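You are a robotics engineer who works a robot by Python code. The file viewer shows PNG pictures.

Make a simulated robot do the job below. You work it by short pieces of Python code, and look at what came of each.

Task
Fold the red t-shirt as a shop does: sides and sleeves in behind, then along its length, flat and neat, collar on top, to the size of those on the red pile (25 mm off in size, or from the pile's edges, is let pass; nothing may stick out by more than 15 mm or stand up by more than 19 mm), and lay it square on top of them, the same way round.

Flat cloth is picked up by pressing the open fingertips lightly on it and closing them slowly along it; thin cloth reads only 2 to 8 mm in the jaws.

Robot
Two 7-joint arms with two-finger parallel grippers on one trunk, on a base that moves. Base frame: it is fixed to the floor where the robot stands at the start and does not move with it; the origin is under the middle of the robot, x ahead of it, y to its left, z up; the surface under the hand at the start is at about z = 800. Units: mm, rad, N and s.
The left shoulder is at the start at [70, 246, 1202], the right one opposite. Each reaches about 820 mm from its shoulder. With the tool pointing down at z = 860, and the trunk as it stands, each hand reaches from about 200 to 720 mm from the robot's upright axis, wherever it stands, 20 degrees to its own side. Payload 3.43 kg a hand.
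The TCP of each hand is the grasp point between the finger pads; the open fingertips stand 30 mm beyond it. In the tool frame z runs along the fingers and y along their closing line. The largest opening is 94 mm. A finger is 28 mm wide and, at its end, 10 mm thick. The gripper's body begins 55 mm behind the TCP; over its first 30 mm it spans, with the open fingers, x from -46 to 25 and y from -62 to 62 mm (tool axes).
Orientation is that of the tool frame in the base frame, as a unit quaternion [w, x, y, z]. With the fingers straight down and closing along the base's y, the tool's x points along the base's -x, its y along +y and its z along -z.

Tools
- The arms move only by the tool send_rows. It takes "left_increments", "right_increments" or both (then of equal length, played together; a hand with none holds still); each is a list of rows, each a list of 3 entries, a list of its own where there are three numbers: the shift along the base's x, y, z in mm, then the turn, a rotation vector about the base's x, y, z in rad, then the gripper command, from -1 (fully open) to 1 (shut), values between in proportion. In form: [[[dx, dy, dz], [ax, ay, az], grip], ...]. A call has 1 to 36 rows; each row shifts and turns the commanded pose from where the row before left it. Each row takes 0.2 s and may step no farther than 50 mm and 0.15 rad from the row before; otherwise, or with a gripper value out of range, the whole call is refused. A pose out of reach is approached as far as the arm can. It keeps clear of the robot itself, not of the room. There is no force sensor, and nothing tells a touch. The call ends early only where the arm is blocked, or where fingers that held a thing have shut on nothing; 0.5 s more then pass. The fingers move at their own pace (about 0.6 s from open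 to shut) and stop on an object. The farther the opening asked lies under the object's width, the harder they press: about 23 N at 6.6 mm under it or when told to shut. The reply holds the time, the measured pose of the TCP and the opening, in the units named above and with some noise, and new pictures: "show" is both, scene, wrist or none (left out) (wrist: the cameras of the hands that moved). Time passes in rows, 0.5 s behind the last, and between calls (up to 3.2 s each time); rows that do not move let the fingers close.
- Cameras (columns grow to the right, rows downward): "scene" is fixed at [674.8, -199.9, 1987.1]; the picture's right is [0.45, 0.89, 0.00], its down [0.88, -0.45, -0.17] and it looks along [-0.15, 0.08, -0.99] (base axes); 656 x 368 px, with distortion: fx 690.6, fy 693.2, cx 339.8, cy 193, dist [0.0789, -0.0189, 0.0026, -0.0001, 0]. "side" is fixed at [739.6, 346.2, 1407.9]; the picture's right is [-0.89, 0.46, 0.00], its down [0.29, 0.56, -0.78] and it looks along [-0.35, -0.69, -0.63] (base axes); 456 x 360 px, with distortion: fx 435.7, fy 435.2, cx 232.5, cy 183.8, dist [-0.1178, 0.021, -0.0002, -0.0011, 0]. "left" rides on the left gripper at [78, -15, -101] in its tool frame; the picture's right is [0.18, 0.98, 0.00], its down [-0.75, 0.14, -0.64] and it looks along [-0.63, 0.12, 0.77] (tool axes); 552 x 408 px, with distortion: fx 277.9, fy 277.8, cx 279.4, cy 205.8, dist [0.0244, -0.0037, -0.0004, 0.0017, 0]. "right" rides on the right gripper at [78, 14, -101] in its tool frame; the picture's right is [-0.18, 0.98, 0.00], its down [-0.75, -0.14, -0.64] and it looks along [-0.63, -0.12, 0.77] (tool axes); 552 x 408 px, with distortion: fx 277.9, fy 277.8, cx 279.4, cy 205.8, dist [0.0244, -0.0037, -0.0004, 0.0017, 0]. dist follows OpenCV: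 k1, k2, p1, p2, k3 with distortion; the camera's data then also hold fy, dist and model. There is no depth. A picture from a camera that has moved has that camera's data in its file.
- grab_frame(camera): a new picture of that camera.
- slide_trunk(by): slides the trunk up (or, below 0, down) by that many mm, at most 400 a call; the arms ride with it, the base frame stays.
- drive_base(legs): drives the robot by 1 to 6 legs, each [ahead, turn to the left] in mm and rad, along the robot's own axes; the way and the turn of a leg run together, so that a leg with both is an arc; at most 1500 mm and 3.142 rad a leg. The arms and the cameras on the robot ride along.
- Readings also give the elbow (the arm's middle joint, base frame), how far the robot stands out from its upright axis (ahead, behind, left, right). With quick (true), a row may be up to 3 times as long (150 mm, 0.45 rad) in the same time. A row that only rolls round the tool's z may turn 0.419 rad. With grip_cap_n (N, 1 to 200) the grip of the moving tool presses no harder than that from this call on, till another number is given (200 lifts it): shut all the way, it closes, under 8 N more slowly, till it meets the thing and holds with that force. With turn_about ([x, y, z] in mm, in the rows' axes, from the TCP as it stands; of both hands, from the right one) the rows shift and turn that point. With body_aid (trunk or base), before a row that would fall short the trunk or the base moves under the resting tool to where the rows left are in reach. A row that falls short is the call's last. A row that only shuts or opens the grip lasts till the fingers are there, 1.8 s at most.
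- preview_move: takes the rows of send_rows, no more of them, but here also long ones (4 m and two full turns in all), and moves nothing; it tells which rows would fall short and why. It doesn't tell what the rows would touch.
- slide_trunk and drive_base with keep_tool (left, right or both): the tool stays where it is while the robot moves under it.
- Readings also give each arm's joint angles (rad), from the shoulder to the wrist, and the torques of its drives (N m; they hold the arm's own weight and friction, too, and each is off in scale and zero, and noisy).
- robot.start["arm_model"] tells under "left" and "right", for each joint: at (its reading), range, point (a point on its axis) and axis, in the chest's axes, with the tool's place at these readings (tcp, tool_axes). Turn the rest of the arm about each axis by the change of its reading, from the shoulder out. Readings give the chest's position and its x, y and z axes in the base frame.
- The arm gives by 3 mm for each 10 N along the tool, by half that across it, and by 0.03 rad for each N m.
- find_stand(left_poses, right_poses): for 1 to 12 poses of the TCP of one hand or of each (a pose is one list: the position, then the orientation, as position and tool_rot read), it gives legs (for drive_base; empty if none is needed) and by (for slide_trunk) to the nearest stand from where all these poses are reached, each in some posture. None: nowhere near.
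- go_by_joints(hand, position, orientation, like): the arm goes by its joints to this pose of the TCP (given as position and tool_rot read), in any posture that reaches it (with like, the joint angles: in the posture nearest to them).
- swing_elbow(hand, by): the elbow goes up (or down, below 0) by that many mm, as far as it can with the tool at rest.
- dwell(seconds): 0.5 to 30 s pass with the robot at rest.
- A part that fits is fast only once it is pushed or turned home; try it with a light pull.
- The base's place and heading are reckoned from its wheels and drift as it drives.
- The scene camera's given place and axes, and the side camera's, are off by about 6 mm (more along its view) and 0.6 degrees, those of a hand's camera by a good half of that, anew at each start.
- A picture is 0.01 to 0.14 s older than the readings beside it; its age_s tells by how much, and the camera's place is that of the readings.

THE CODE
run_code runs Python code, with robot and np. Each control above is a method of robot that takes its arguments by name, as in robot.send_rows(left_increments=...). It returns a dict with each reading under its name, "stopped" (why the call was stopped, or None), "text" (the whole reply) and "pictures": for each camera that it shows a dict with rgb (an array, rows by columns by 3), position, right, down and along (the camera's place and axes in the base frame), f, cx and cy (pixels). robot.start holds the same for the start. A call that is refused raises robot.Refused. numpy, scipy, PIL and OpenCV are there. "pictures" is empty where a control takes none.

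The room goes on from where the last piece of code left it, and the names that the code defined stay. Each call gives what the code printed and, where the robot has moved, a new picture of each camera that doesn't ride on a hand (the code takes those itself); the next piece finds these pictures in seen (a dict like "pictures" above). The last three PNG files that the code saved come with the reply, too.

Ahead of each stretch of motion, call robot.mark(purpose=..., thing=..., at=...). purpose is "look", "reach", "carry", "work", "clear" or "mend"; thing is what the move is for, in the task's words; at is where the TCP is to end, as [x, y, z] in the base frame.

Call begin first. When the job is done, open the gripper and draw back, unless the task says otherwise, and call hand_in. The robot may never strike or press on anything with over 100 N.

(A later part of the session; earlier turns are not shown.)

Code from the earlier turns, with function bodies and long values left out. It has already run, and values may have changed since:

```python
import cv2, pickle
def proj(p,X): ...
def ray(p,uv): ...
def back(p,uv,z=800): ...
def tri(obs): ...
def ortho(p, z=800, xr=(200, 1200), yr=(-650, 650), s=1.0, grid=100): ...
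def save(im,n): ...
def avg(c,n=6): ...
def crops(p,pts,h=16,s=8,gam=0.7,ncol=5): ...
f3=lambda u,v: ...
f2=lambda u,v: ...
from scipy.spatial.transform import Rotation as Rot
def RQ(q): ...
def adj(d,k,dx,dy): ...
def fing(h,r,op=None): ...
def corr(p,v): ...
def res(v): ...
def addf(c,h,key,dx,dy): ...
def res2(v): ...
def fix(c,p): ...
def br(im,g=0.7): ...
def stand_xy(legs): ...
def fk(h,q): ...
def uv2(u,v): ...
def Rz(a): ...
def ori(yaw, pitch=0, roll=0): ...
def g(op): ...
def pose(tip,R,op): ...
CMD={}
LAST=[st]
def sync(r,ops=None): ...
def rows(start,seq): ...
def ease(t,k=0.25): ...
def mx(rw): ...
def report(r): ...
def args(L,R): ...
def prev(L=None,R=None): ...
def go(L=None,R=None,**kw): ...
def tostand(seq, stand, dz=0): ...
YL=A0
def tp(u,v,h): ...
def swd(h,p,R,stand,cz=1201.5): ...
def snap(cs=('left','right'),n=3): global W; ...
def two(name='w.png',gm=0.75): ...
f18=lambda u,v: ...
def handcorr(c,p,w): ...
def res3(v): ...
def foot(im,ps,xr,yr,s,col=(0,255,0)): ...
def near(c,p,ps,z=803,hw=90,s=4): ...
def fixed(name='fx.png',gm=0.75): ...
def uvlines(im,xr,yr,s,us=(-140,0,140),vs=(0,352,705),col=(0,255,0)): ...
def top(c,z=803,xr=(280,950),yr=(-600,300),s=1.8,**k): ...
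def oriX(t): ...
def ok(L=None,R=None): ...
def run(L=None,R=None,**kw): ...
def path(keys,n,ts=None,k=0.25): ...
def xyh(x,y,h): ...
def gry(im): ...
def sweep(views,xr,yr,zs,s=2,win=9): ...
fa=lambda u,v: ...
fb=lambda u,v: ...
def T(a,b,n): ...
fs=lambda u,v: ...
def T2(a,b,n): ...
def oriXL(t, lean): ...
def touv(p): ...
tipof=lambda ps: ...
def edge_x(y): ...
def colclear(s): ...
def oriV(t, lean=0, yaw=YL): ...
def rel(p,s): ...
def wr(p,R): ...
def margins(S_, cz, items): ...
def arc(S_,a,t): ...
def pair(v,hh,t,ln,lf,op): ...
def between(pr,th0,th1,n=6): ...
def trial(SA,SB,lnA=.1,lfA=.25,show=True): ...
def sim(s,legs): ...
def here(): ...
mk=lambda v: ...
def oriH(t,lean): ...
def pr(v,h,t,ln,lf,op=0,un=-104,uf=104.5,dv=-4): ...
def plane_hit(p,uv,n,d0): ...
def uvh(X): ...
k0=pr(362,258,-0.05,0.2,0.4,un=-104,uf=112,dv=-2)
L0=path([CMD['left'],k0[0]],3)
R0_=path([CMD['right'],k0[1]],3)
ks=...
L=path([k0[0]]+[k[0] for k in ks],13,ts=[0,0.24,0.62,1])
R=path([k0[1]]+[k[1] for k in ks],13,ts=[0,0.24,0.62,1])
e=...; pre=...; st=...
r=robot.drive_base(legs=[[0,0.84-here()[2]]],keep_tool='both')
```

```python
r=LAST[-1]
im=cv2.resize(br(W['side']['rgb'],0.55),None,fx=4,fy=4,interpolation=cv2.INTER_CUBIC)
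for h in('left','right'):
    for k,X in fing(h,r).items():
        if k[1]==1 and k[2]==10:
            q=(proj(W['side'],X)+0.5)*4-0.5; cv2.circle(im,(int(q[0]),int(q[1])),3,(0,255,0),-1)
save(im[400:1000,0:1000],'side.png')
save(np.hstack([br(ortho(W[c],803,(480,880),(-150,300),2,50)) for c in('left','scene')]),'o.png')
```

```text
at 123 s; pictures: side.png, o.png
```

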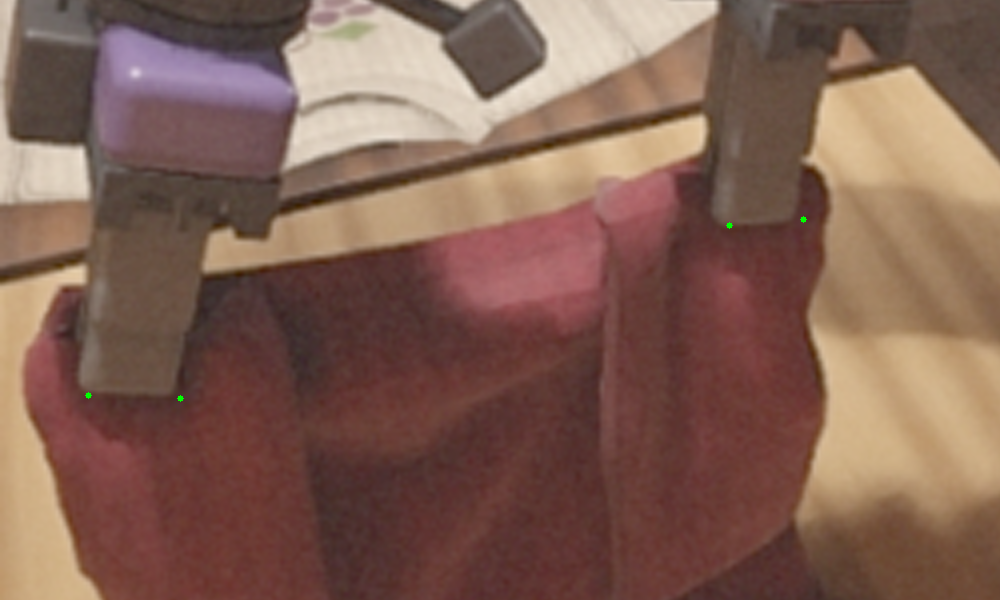

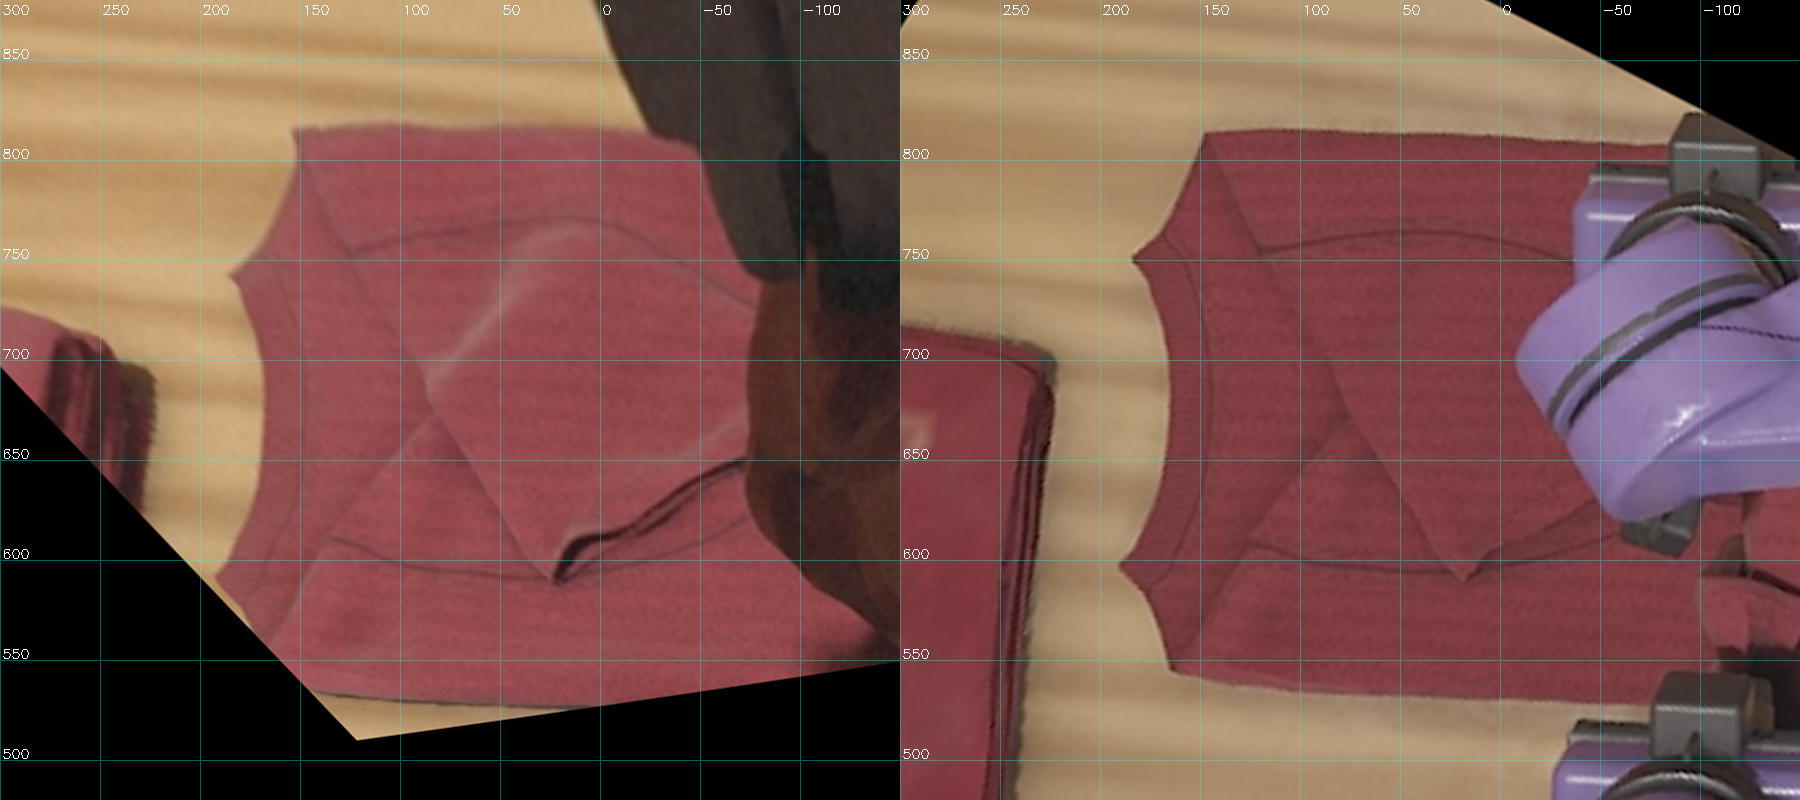

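```python
ks=[pr(440,208,-0.15,0.2,0.4,un=-103,uf=113,dv=0),pr(528,130,-0.25,0.2,0.4,un=-102,uf=114,dv=4),pr(600,58,-0.3,0.2,0.4,un=-101,uf=115,dv=6)]
L=path([CMD['left']]+[k[0] for k in ks],13,ts=[0,0.27,0.67,1])
R=path([CMD['right']]+[k[1] for k in ks],13,ts=[0,0.27,0.67,1])
robot.mark(purpose='work',thing='red t-shirt',at=[float(x) for x in np.round(L[-1][0])])
r=run(L,R)
snap(('left','right','side','scene'),4)
two('w.png',0.65)
save(cv2.resize(br(W['side']['rgb']),None,fx=3.3,fy=3.3,interpolation=cv2.INTER_CUBIC),'side.png')
save(np.hstack([top(c,810,(450,880),(-260,260),1.8) for c in('scene','side')]),'o.png')
```

```text
t 126.5 stopped None base [185.1, -202.4, 0.86] chest [185.8, -200.5, 1200.5]
left [563.9, 105.7, 885.2] err [-0.1 -0.   0.2] roterr [ 0.003 -0.002 -0.003] open 5.0 q [1.131, 0.178, 1.738, 1.347, -1.307, -1.536, 0.641] tau [14.8, -1.43, 8.02, 3.17, 0.19, 0.3, 0.07] elb [200.0, 228.0, 1082.0]
right [774.1, 101.4, 883.4] err [-0.2  0.   0.1] roterr [ 0.004 -0.001 -0.002] open 5.3 q [1.625, 0.328, 0.956, 1.08, -1.119, -1.676, 2.168] tau [18.29, -0.76, 5.74, -3.07, -0.38, -0.3, 0.04] elb [655.0, -140.0, 1199.0]
at 127 s; pictures: scene, side, w.png, side.png, o.png
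```

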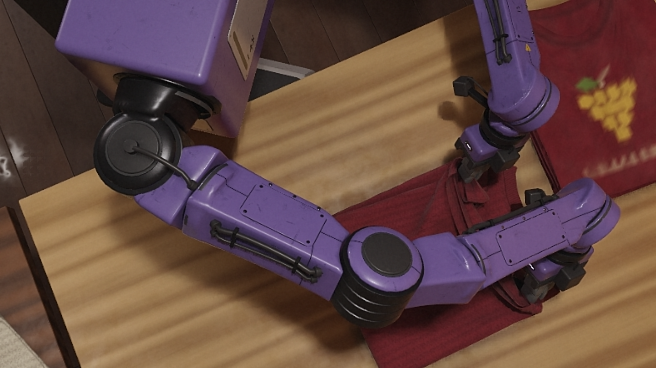

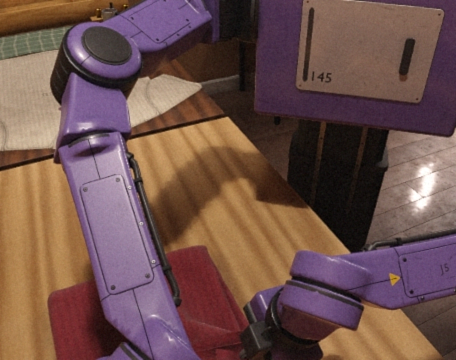

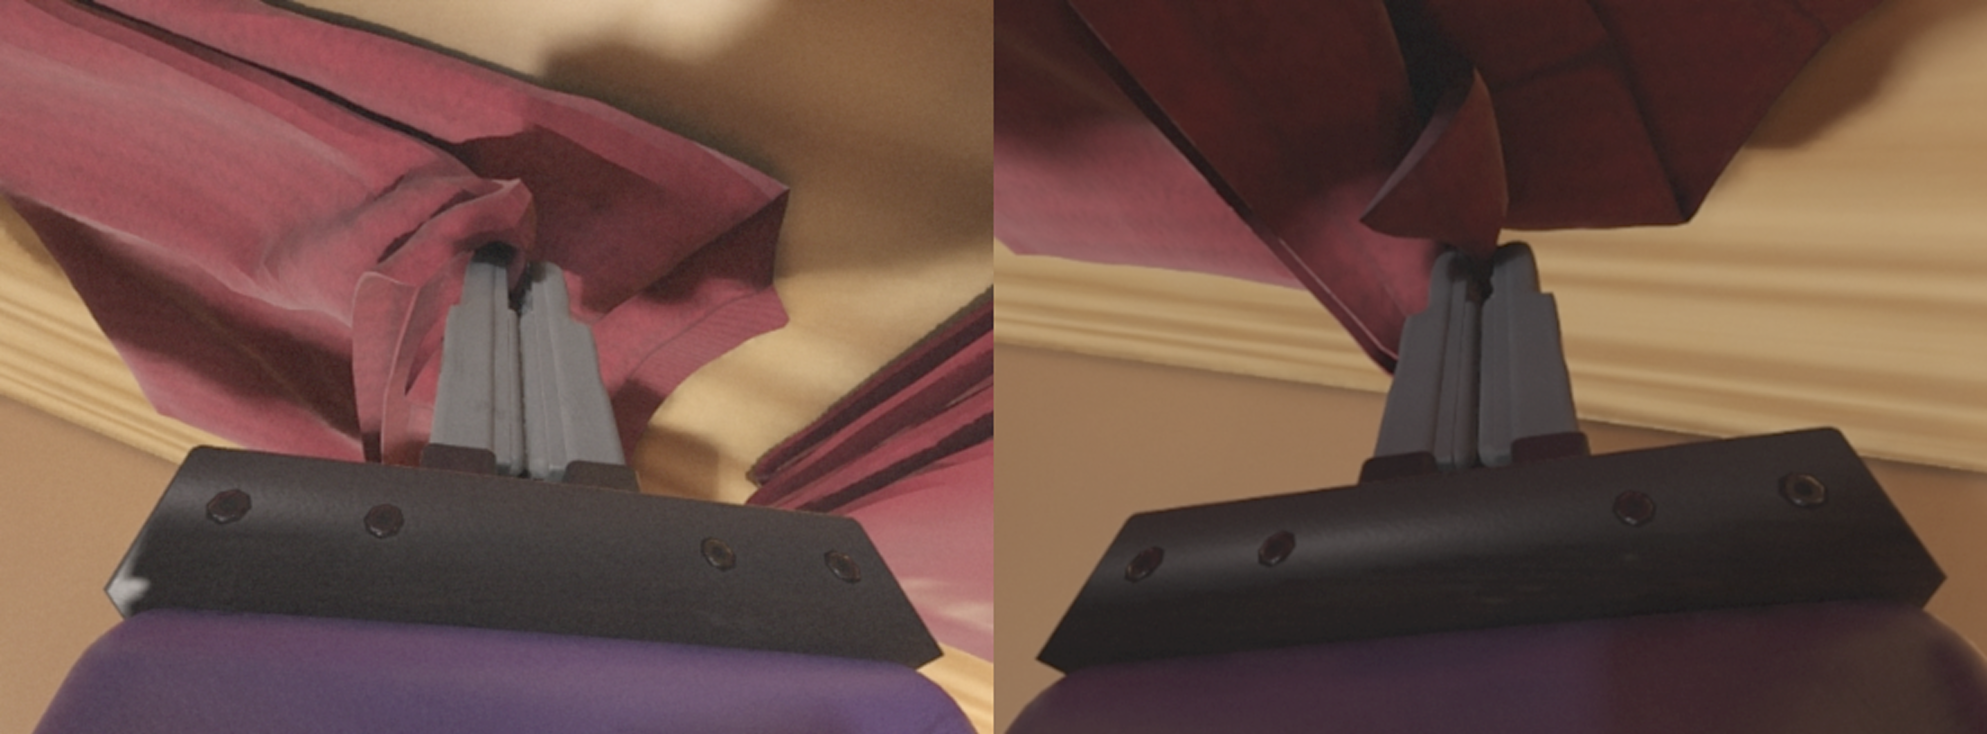

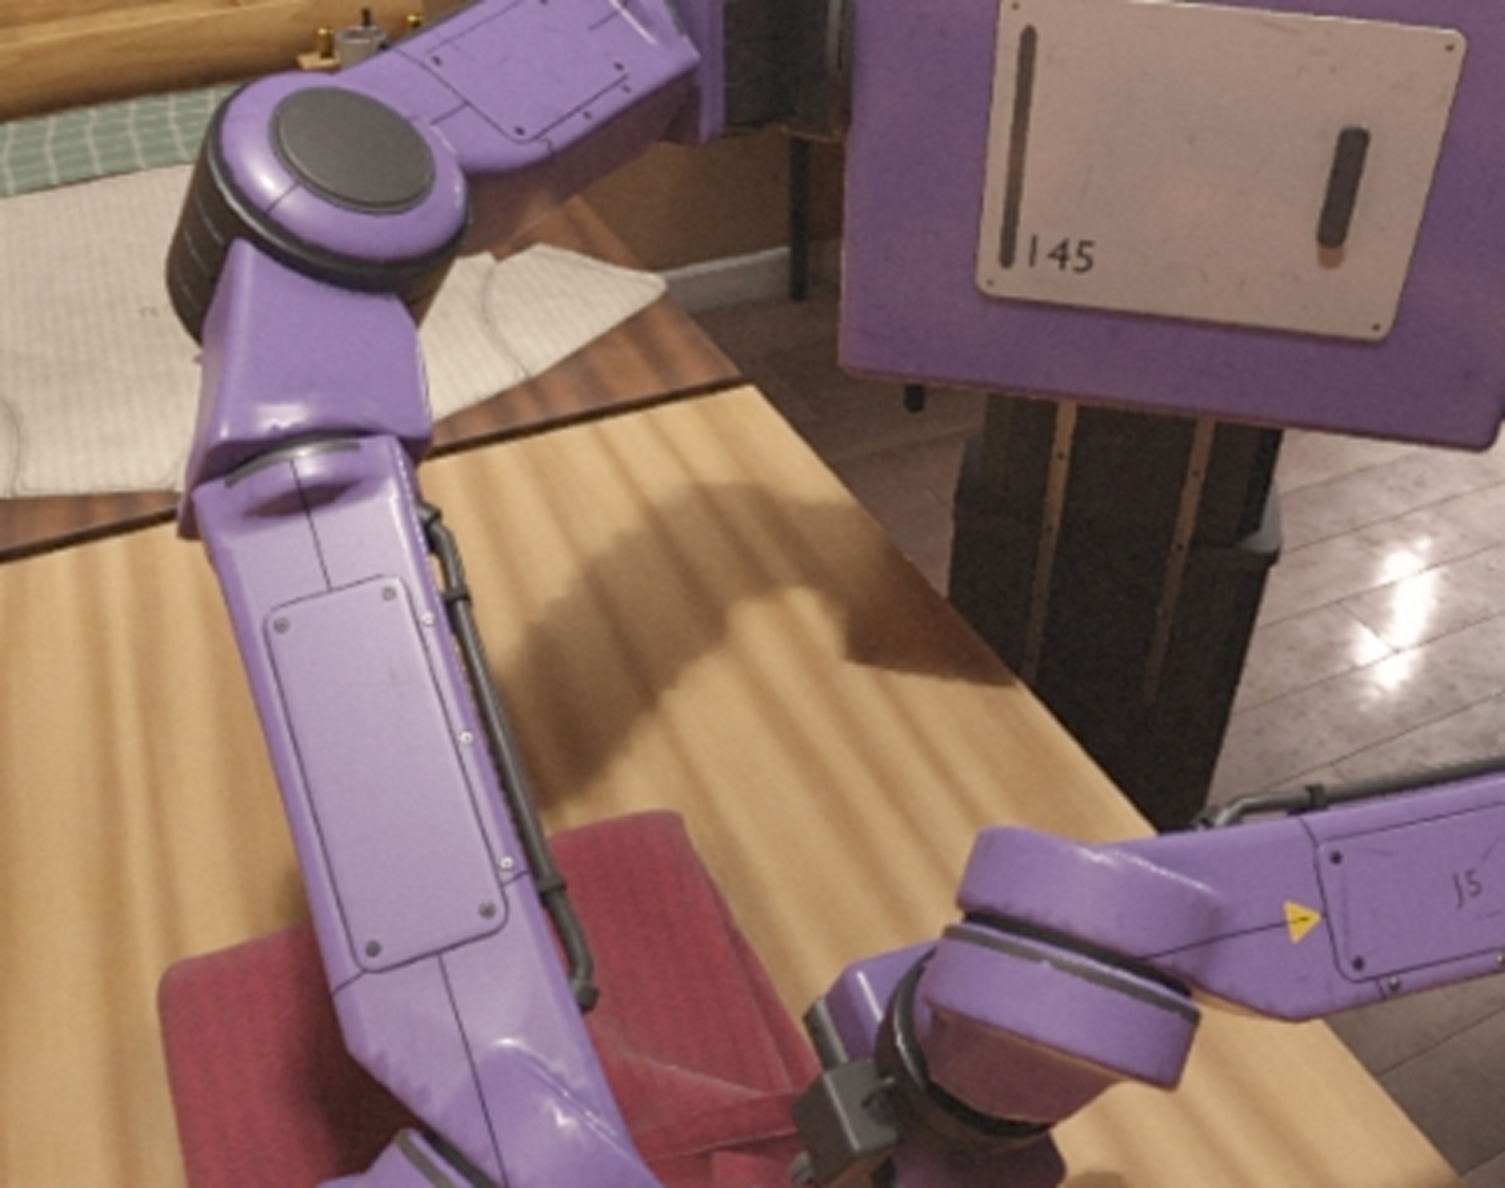

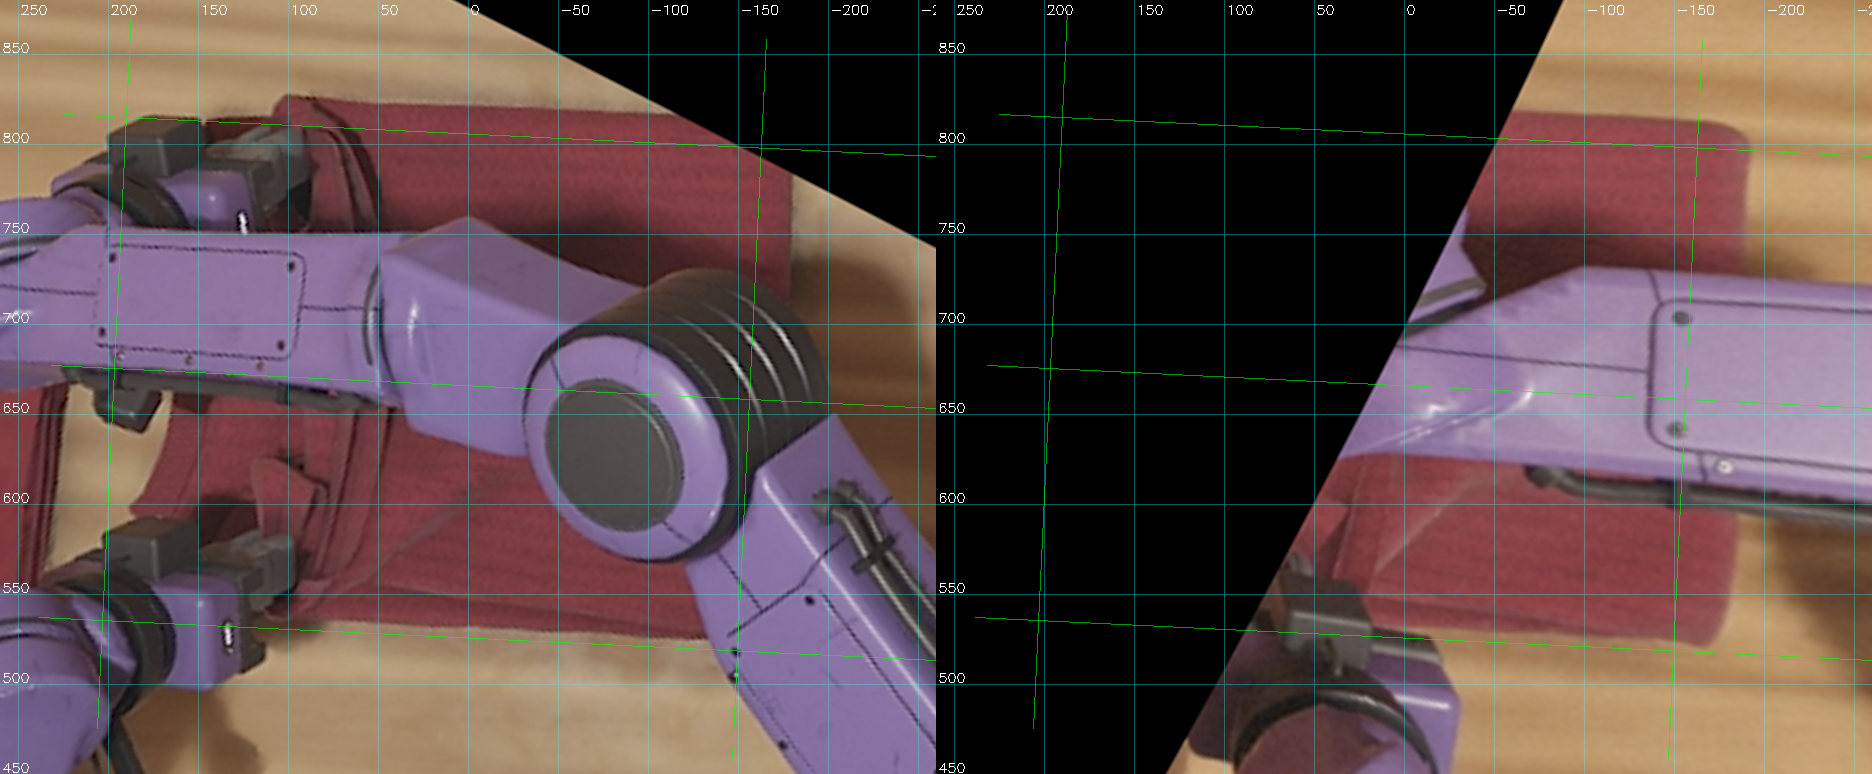

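```python
k1=pr(624,44,-0.33,0.18,0.38,un=-108,uf=109,dv=6); k2=pr(640,30,-0.33,0.15,0.35,un=-110,uf=107,dv=6)
print(swd('right',*k2[1][:2],here()))
L=path([CMD['left'],k1[0],k2[0]],5); R=path([CMD['right'],k1[1],k2[1]],5)
robot.mark(purpose='work',thing='red t-shirt',at=[float(x) for x in np.round(L[-1][0])])
r=run(L,R)
snap(('left','right','side','scene'),4)
two('w.png',0.65)
save(cv2.resize(br(W['scene']['rgb'][100:368,280:640]),None,fx=4,fy=4,interpolation=cv2.INTER_CUBIC),'scene.png')
save(np.hstack([top(c,812,(450,880),(-260,260),1.8) for c in('scene','side')]),'o.png')
```

```text
615.4030093952609
t 128.2 stopped None base [185.1, -202.4, 0.86] chest [185.8, -200.6, 1201.2]
left [558.4, 147.1, 856.6] err [-0.   0.2 -0.4] roterr [-0.003 -0.002 -0.001] open 5.0 q [1.1, 0.169, 1.766, 1.178, -1.246, -1.571, 0.48] tau [15.99, -1.7, 6.96, 3.36, 0.39, 0.1, 0.09] elb [199.0, 224.0, 1075.0]
right [769.1, 142.3, 855.7] err [-0.6 -0.3  0.1] roterr [0.002 0.    0.002] open 5.3 q [1.447, 0.08, 1.0, 0.595, -1.033, -1.709, 1.974] tau [19.08, -0.96, 3.34, -3.56, -0.31, -0.24, 0.0] elb [603.0, -90.0, 1149.0]
at 128 s; pictures: scene, side, w.png, scene.png, o.png
```

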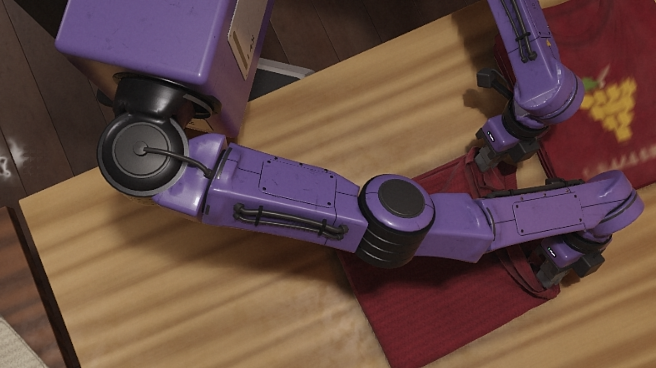

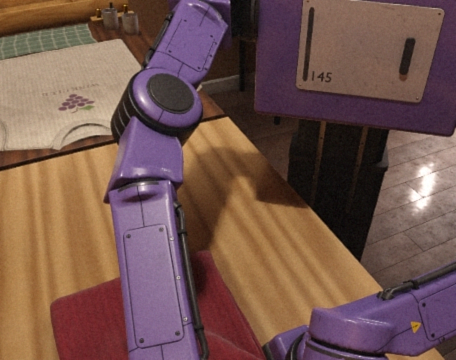

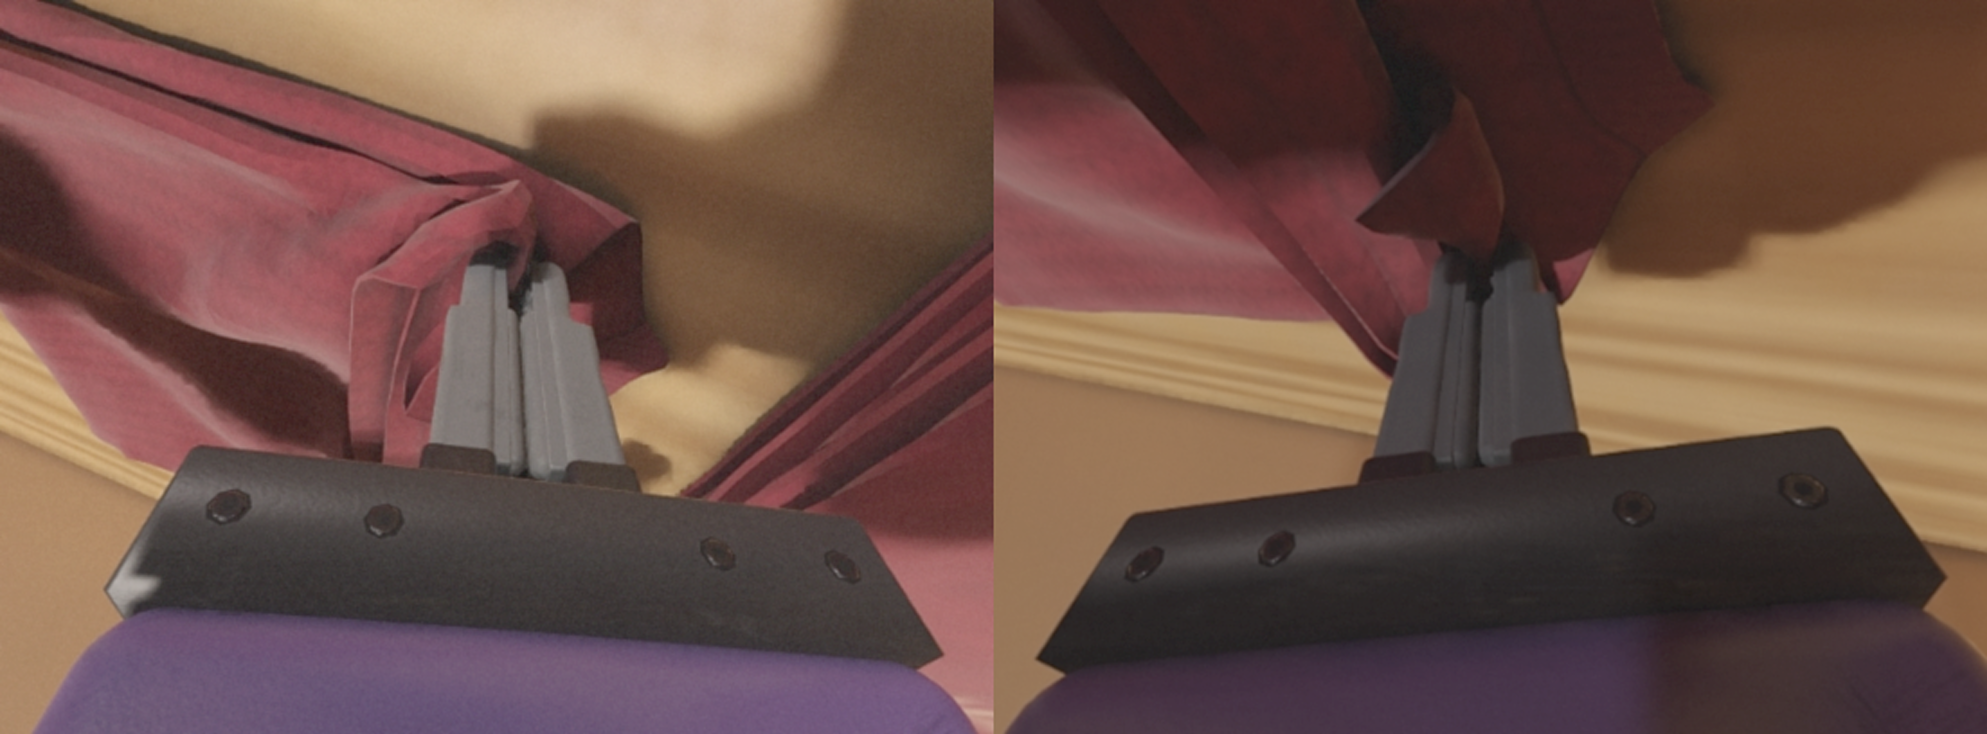

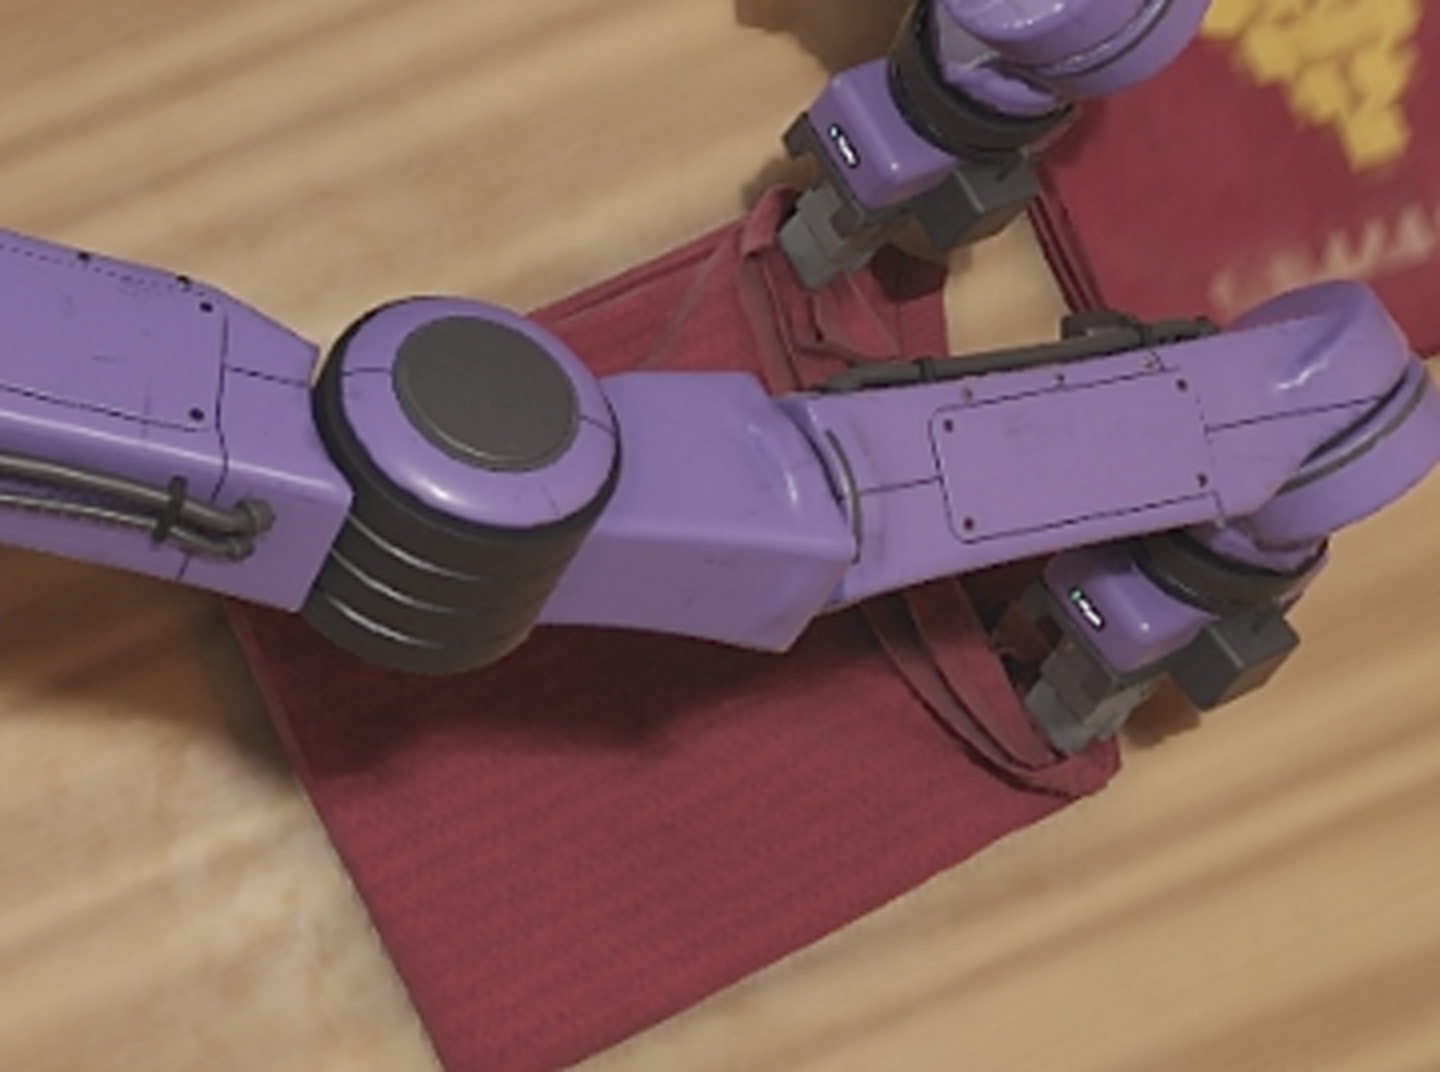

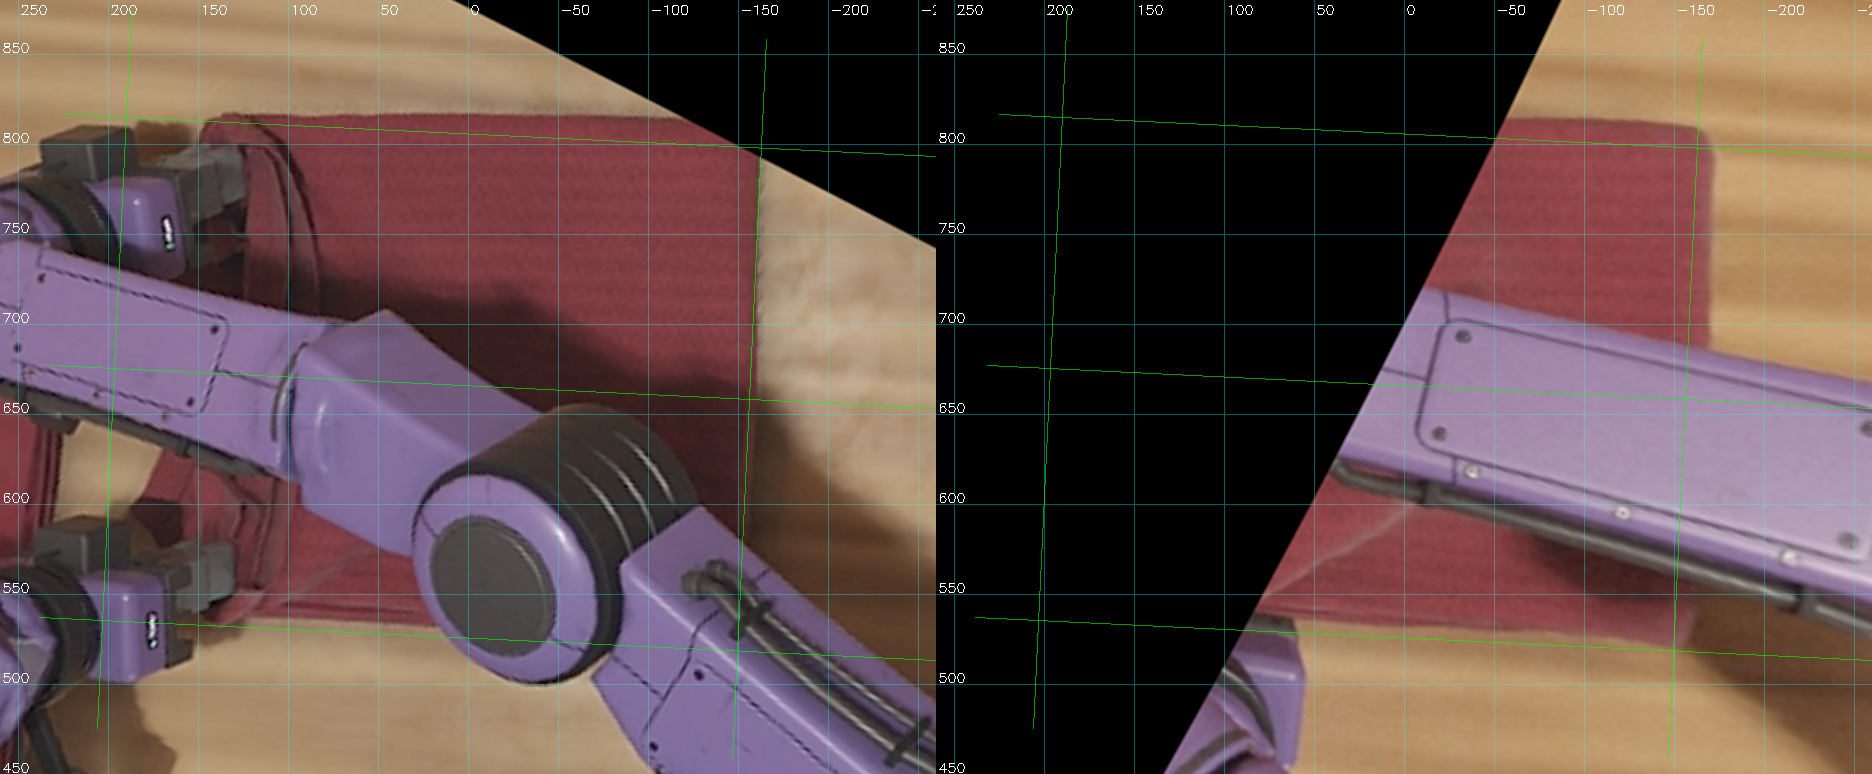

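```python
AP=np.array([0.994,-0.113]); AP/=np.linalg.norm(AP); BP=np.array([-AP[1],AP[0]])   # pile axis (collar->fold) and its left
PC=np.array([720.,353.])  # middle of the pile's fold edge
YP=np.arctan2(AP[1],AP[0])-np.pi/2   # hand yaw at the pile
def oriP(t,lean): # t>0: wrist toward the far side ; lean>0: wrist toward +y
    return Rot.from_rotvec(np.r_[t*BP,0])*ori(YP,lean)
def pp(a,b,z): return np.r_[PC+a*AP+b*BP,z]
print(oriP(0.3,0.).apply([0,0,-220]),oriP(0,0.3).apply([0,0,-220]),oriP(0,0).apply([78,0,0]))
G=np.array([[x,y,h] for x in range(100,330,10) for y in range(-50,400,10) for h in np.arange(-0.7,0.7,0.05)])
def pick(t,ln,lf): return [('left',pose(tp(-98,385,15),oriV(t,ln),0)),('right',pose(tp(106,385,15),oriV(t,lf),0))]
def lay(a,z,t,ll,lr): return [('left',pose(pp(a,102,z),oriP(t,ll),0)),('right',pose(pp(a,-102,z),oriP(t,lr),0))]
for cz in (1201,1120):
  for nm,it in [('pick',pick(-0.05,0.05,0.15)),('pick+touch',pick(-0.05,0.05,0.15)+lay(-385,1205,0,0,-0.2)),('all',pick(-0.05,0.05,0.15)+lay(-385,1205,0,0,-0.2)+lay(-10,868,0.1,0,-0.3)),('touch+end',lay(-385,1205,0,0,-0.2)+lay(-10,868,0.2,0,-0.2))]:
    m=margins(G,cz,it); i=np.argsort(-m)[:2]; print(cz,nm,G[i].round(2).tolist(),m[i].round())
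```

```text
[ 64.59836318  -7.3436771  210.17402761] [  7.3436771   64.59836318 210.17402761] [ 8.81045451 77.5008122   0.        ]
1201 pick [[200.0, -50.0, 0.2], [200.0, -40.0, 0.15]] [134. 134.]
1201 pick+touch [[170.0, -50.0, 0.45], [180.0, -50.0, 0.5]] [67. 67.]
1201 all [[130.0, 70.0, 0.15], [140.0, 70.0, 0.2]] [14. 12.]
1201 touch+end [[110.0, 380.0, -0.1], [110.0, 390.0, -0.1]] [21. 20.]
1120 pick [[190.0, -40.0, 0.15], [190.0, -30.0, 0.15]] [146. 145.]
1120 pick+touch [[180.0, -30.0, 0.55], [170.0, -30.0, 0.5]] [66. 66.]
1120 all [[130.0, 60.0, 0.15], [140.0, 50.0, 0.2]] [18. 17.]
1120 touch+end [[100.0, 320.0, -0.05], [110.0, 390.0, -0.1]] [24. 24.]
at 128 s; pictures: none, as the robot has not moved
```

```python
def duo(c,yaw,z,t=0,ll=0,lr=0,half=102,op=0):
    # c: middle of the two tips; yaw: hand yaw (YL at the table, YP at the pile); t>0: wrist toward the hem side; lean>0: wrist toward the left hand's side
    e=Rz(yaw).apply([1,0,0]); out=[]
    for s,ln in((-1,ll),(1,lr)):
        out.append(pose(np.r_[c,z]+s*half*e,Rot.from_rotvec(-t*e)*ori(yaw,ln),op))
    return out
d=duo(uv2(4,385),YL,815,0.2,0.1,0.2); print(tipof(d[0]),tipof(d[1]),d[0][1].apply([0,0,-220]))
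d=duo(pp(0,0,0)[:2],YP,870,0.2,0.1,0.2); print(tipof(d[0]),tipof(d[1]),d[0][1].apply([0,0,-220]))
def seq(tl=0.0):
    K=[duo(uv2(4,385),YL,900,0,0.1,0.2),duo(uv2(4,385),YL,815,0,0.1,0.2),duo(uv2(4,520),YL,1000,0,0.1,0.25),duo(uv2(4,660),YL-0.05,1150,0,0.1,0.3),duo((610,210),-0.35,1235,0,0.1,0.2),
       duo((500,300),-0.95,1235,0,0,0),duo((390,370),-1.45,1235,0,0,-0.15),duo(pp(-395,0,0)[:2],YP,1215,0,0,-0.2),duo(pp(-300,0,0)[:2],YP,1140,0,0,-0.2),duo(pp(-200,0,0)[:2],YP,1050,0.1,0,-0.2)]
    return K
for st in [(170,-50,0.45),(140,0,0.45),(120,20,0.5),(130,70,0.15),(120,60,0.3)]:
    K=seq(); print(st,round(colclear(st)),[round(swd('left',*k[0][:2],st)) for k in K],[round(swd('right',*k[1][:2],st)) for k in K])
    a=args(tostand([k[0] for k in K],st),tostand([k[1] for k in K],st)); print('   ',robot.preview_move(**a)['text'])
```

```text
[ 562.35223788 -118.28895958  815.        ] [ 766.12311126 -127.9549391   815.        ] [-19.87808111  44.48072623 214.53747198]
[731.52136358 454.34721595 870.        ] [708.47863642 251.65278405 870.        ] [ 45.69143681  16.9105209  214.53747198]
(170, -50, 0.45) 96 [530, 550, 460, 461, 449, 443, 447, 434, 449, 512] [408, 434, 454, 563, 595, 568, 543, 545, 512, 509]
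    left hand would fall short: row 2 (row 2: the arm would meet the robot's body; short by 29.0 mm and 0.0 rad; another posture of the arm reaches the last pose; with body_aid the robot looks for a place from which the rows are in reach)
right hand would fall short: row 7, 8, 9, 10 (row 7: the arm would meet the robot's body; short by 89.0 mm and 0.279 rad; the last pose is in reach with the trunk moved by -50.0 mm; with body_aid the robot looks for a place from which the rows are in reach)
(140, 0, 0.45) 128 [584, 602, 509, 496, 471, 447, 438, 418, 441, 514] [426, 451, 455, 551, 577, 541, 505, 500, 470, 476]
    left hand would fall short: row 1, 2, 3 (row 1: the arm would meet the robot's body; short by 57.0 mm and 0.087 rad; another posture of the arm reaches the last pose; with body_aid the robot looks for a place from which the rows are in reach)
right hand would fall short: row 7, 8, 9, 10 (row 7: joint 1, 7 at its end (1 is at the shoulder); short by 42.0 mm and 0.14 rad; the last pose is in reach with the trunk moved by -50.0 mm; with body_aid the robot looks for a place from which the rows are in reach)
(120, 20, 0.5) 142 [620, 637, 546, 529, 499, 468, 451, 428, 458, 536] [433, 458, 453, 542, 565, 525, 483, 475, 446, 456]
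    left hand would fall short: row 1, 2, 3 (row 1: the arm would meet the robot's body; short by 105.0 mm and 0.157 rad; another posture of the arm reaches the last pose; with body_aid the robot looks for a place from which the rows are in reach)
right hand would fall short: row 7, 8, 9 (row 7: joint 1, 7 at its end (1 is at the shoulder); short by 42.0 mm and 0.14 rad; the last pose is in reach with the trunk moved by -50.0 mm; with body_aid the robot looks for a place from which the rows are in reach)
(130, 70, 0.15) 182 [587, 605, 492, 455, 422, 381, 364, 341, 354, 425] [495, 517, 512, 592, 609, 560, 501, 481, 465, 491]
    left hand would fall short: row 1, 2, 3, 7, 8, 9 (row 1: the arm would meet the robot's body; short by 24.0 mm and 0.087 rad; another posture of the arm reaches the last pose; with body_aid the robot looks for a place from which the rows are in reach)
right hand would fall short: row 7, 8, 9, 10 (row 7: joint 1, 7 at its end (1 is at the shoulder); short by 16.0 mm and 0.052 rad; the last pose is in reach with the trunk moved by -50.0 mm; with body_aid the robot looks for a place from which the rows are in reach)
(120, 60, 0.3) 171 [613, 631, 526, 495, 460, 419, 397, 372, 396, 473] [472, 494, 487, 569, 587, 541, 487, 470, 450, 471]
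    left hand would fall short: row 1, 2, 3 (row 1: joint 2 at its end (1 is at the shoulder); short by 73.0 mm and 0.157 rad; another posture of the arm reaches the last pose; with body_aid the robot looks for a place from which the rows are in reach)
right hand would fall short: row 7, 8, 9 (row 7: joint 1, 7 at its end (1 is at the shoulder); short by 26.0 mm and 0.087 rad; the last pose is in reach with the trunk moved by -50.0 mm; with body_aid the robot looks for a place from which the rows are in reach)
at 128 s; pictures: scene, side
```

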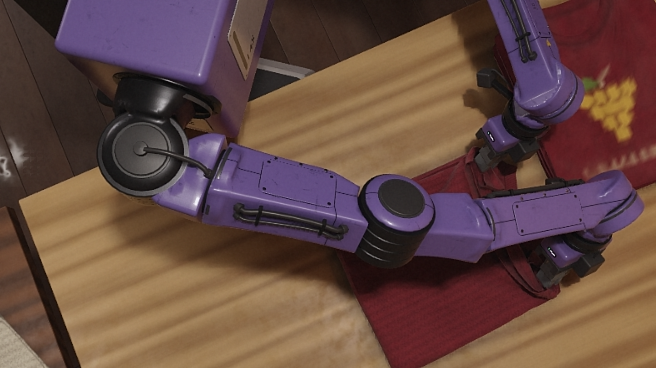

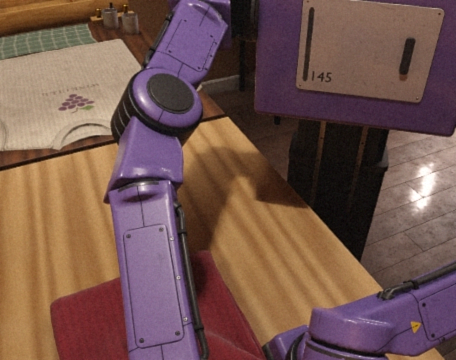

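```python
am=robot.start['arm_model']
for h in am:
    js=am[h]['joints'] if 'joints' in am[h] else am[h]
    print(h,[j['range'] for j in js] if isinstance(js,list) else am[h].keys())
FL=Rot.from_rotvec([0,0,np.pi])
def flip(p): return (p[0],p[1]*FL,p[2])
def tryseq(K,sts,fl=(False,True)):
    sts=[sts]*len(K) if np.ndim(sts)==1 else sts
    Ls=[tostand([flip(k[0]) if fl[0] else k[0]],s)[0] for k,s in zip(K,sts)]; Rs=[tostand([flip(k[1]) if fl[1] else k[1]],s)[0] for k,s in zip(K,sts)]
    def lead(h,e,f):
        c=CMD[h]; out=[]
        for a in (0.33,0.66):
            yaw0=np.arctan2(*c[1].apply([-1,0,0])[[1,0]]); yaw1=np.arctan2(*e[1].apply([-1,0,0])[[1,0]])
            dy=(yaw1-yaw0)%(2*np.pi) if f else (yaw1-yaw0+np.pi)%(2*np.pi)-np.pi
            out.append(pose(tipof(c)*(1-a)+tipof(e)*a+[0,0,80],ori(yaw0+a*dy),0))
        return out
    a=args(lead('left',Ls[0],fl[0])+Ls,lead('right',Rs[0],fl[1])+Rs)
    try: t=robot.preview_move(**a)['text']
    except Exception as e: t=str(e)
    return t.replace('; with body_aid the robot looks for a place from which the rows are in reach','').replace(' (1 is at the shoulder)','')
for st in [(170,-50,0.3),(150,-20,0.25),(130,20,0.2),(130,70,0.05),(110,0,0.25),(150,100,-0.1)]:
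    print(st,tryseq(seq(),st))
```

```text
left dict_keys(['at', 'range', 'point', 'axis', 'slides', 'tcp', 'tool_axes'])
right dict_keys(['at', 'range', 'point', 'axis', 'slides', 'tcp', 'tool_axes'])
(170, -50, 0.3) left hand would fall short: row 9, 10, 11 (row 9: joint 1, 6 at its end; short by 43.0 mm and 0.192 rad; another posture of the arm reaches the last pose)
right hand would fall short: row 7, 8, 9, 10, 11 (row 7: the arm would meet the robot's body; short by 12.0 mm and 0.035 rad; the last pose is in reach with the trunk moved by -100.0 mm)
(150, -20, 0.25) left hand would fall short: row 9, 10, 11 (row 9: joint 1, 6 at its end; short by 42.0 mm and 0.192 rad; another posture of the arm reaches the last pose)
right hand would fall short: row 7, 10, 11 (row 7: the arm would meet the robot's body; short by 17.0 mm and 0.035 rad; the last pose is in reach with the trunk moved by -50.0 mm)
(130, 20, 0.2) left hand would fall short: row 4, 9, 10, 11 (row 4: the arm would meet the robot's body; short by 31.0 mm and 0.0 rad; another posture of the arm reaches the last pose)
right hand would fall short: row 7, 10 (row 7: the arm would meet the robot's body; short by 6.0 mm and 0.017 rad; the last pose is in reach with the trunk moved by -50.0 mm)
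(130, 70, 0.05) left hand would fall short: row 4, 9, 10, 11 (row 4: the arm would meet the robot's body; short by 17.0 mm and 0.0 rad; another posture of the arm reaches the last pose)
right hand would fall short: row 7 (row 7: the arm would meet the robot's body; short by 34.0 mm and 0.087 rad; the last pose is in reach with the trunk moved by -50.0 mm)
(110, 0, 0.25) left hand would fall short: row 4, 10 (row 4: the arm would meet the robot's body; short by 70.0 mm and 0.0 rad; another posture of the arm reaches the last pose)
right hand would fall short: row 7, 8 (row 7: the arm is stretched; short by 68.0 mm and 0.157 rad; the last pose is in reach with the trunk moved by -50.0 mm)
(150, 100, -0.1) left hand would fall short: row 8, 9, 10, 11, 12 (row 8: joint 1, 6 at its end; short by 16.0 mm and 0.052 rad; another posture of the arm reaches the last pose)
right hand would fall short: row 7, 8, 11, 12 (row 7: the arm would meet the robot's body; short by 83.0 mm and 0.192 rad; the last pose is in reach with the trunk moved by -100.0 mm)
at 128 s; pictures: scene, side
```

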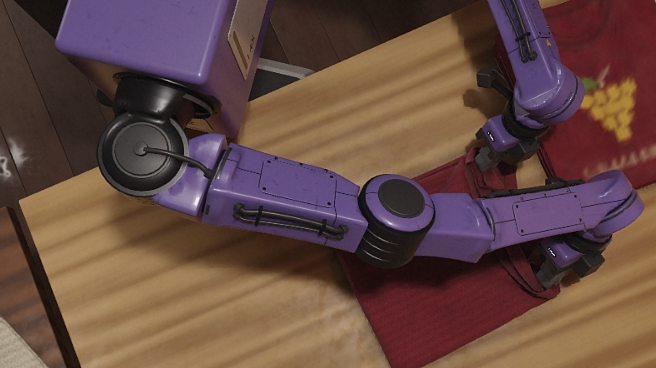

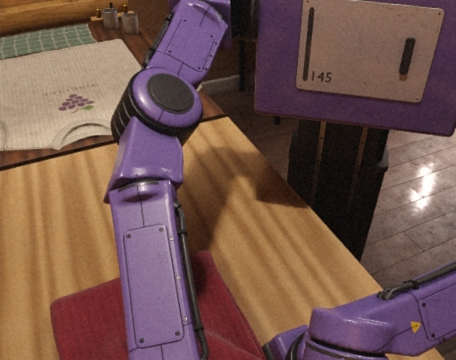

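```python
for h in am:
    print(h); 
    for k in am[h]: print('  ',k,am[h][k])
print(LAST[-1]['text'])
```

```text
left
   at [2.62759, 0.1405, 0.67474, 1.94133, -0.23143, -1.08804, 1.19276]
   range [[-1.15192, 2.96706], [-0.40143, 2.56563], [-2.56563, 2.56563], [0.03491, 2.51327], [-2.86234, 2.86234], [-2.86234, 2.86234], [-3.00197, 3.00197]]
   point [[69.9, 177.1, 0.1], [69.9, 246.3, 0.1], [112.1, 258.5, 75.0], [232.2, 268.5, 240.6], [306.7, 198.6, 197.0], [419.9, 56.0, 60.8], [419.9, 56.0, 5.8]]
   axis [[0.0, -1.0, 0.0001], [-0.8708, 0.0, 0.4916], [-0.4868, -0.14, -0.8622], [0.4903, 0.7731, -0.4023], [-0.4977, 0.6273, 0.599], [-0.8042, -0.3193, 0.5012], [0.0014, -0.0002, 1.0]]
   slides [False, False, False, False, False, False, False]
   tcp [419.7, 56.0, -129.2]
   tool_axes [[-1.0, 0.0005, 0.0014], [0.0005, 1.0, 0.0002], [-0.0014, 0.0002, -1.0]]
right
   at [2.94612, -0.04957, -0.16214, 2.33769, 0.32481, -0.72309, -0.07575]
   range [[-1.15192, 2.96706], [-0.40143, 2.56563], [-2.56563, 2.56563], [0.03491, 2.51327], [-2.86234, 2.86234], [-2.86234, 2.86234], [-3.00197, 3.00197]]
   point [[69.9, -177.0, 0.1], [69.9, -246.2, 0.1], [86.7, -241.9, 85.2], [154.8, -236.6, 278.3], [239.2, -255.0, 208.5], [367.4, -289.2, 23.8], [367.4, -289.2, -31.2]]
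   axis [[0.0, -1.0, 0.0001], [0.981, 0.0, -0.1942], [0.1939, 0.0497, 0.9798], [0.1488, 0.9857, -0.0794], [0.5637, -0.1505, -0.8122], [-0.0646, -0.8632, -0.5007], [0.0006, 0.0006, -1.0]]
   slides [False, False, False, False, False, False, False]
   tcp [367.5, -289.1, -166.2]
   tool_axes [[-1.0, -0.0007, -0.0006], [-0.0007, 1.0, 0.0006], [0.0006, 0.0006, -1.0]]
clock: 128.2
left_position: [558.4, 147.1, 856.6]
left_tool_rot: [0.073, 0.025, 0.983, -0.168]
left_opening: 5.0
left_joint angles: [1.1, 0.169, 1.766, 1.178, -1.246, -1.571, 0.48]
left_joint torques: [15.99, -1.7, 6.96, 3.36, 0.39, 0.1, 0.09]
left_elbow: [199.0, 224.0, 1075.0]
right_position: [769.1, 142.3, 855.7]
right_tool_rot: [0.17, 0.007, 0.971, -0.167]
right_opening: 5.3
right_joint angles: [1.447, 0.08, 1.0, 0.595, -1.033, -1.709, 1.974]
right_joint torques: [19.08, -0.96, 3.34, -3.56, -0.31, -0.24, 0.0]
right_elbow: [603.0, -90.0, 1149.0]
left joints allow a turn about the tool's z of: [3.491, -2.618]
right joints allow a turn about the tool's z of: [1.047, -4.887]
trunk travel left (down, up): [-781.0, 59.0]
robot x, y, heading: [185.1, -202.4, 0.86]
stands out: [710.0, 270.0, 340.0, 320.0]
chest position: [185.8, -200.6, 1201.2]
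chest axes: [[0.6515, 0.7586, 0.0], [-0.7586, 0.6515, 0.0002], [0.0002, -0.0001, 1.0]]
at 128 s; pictures: none, as the robot has not moved
```

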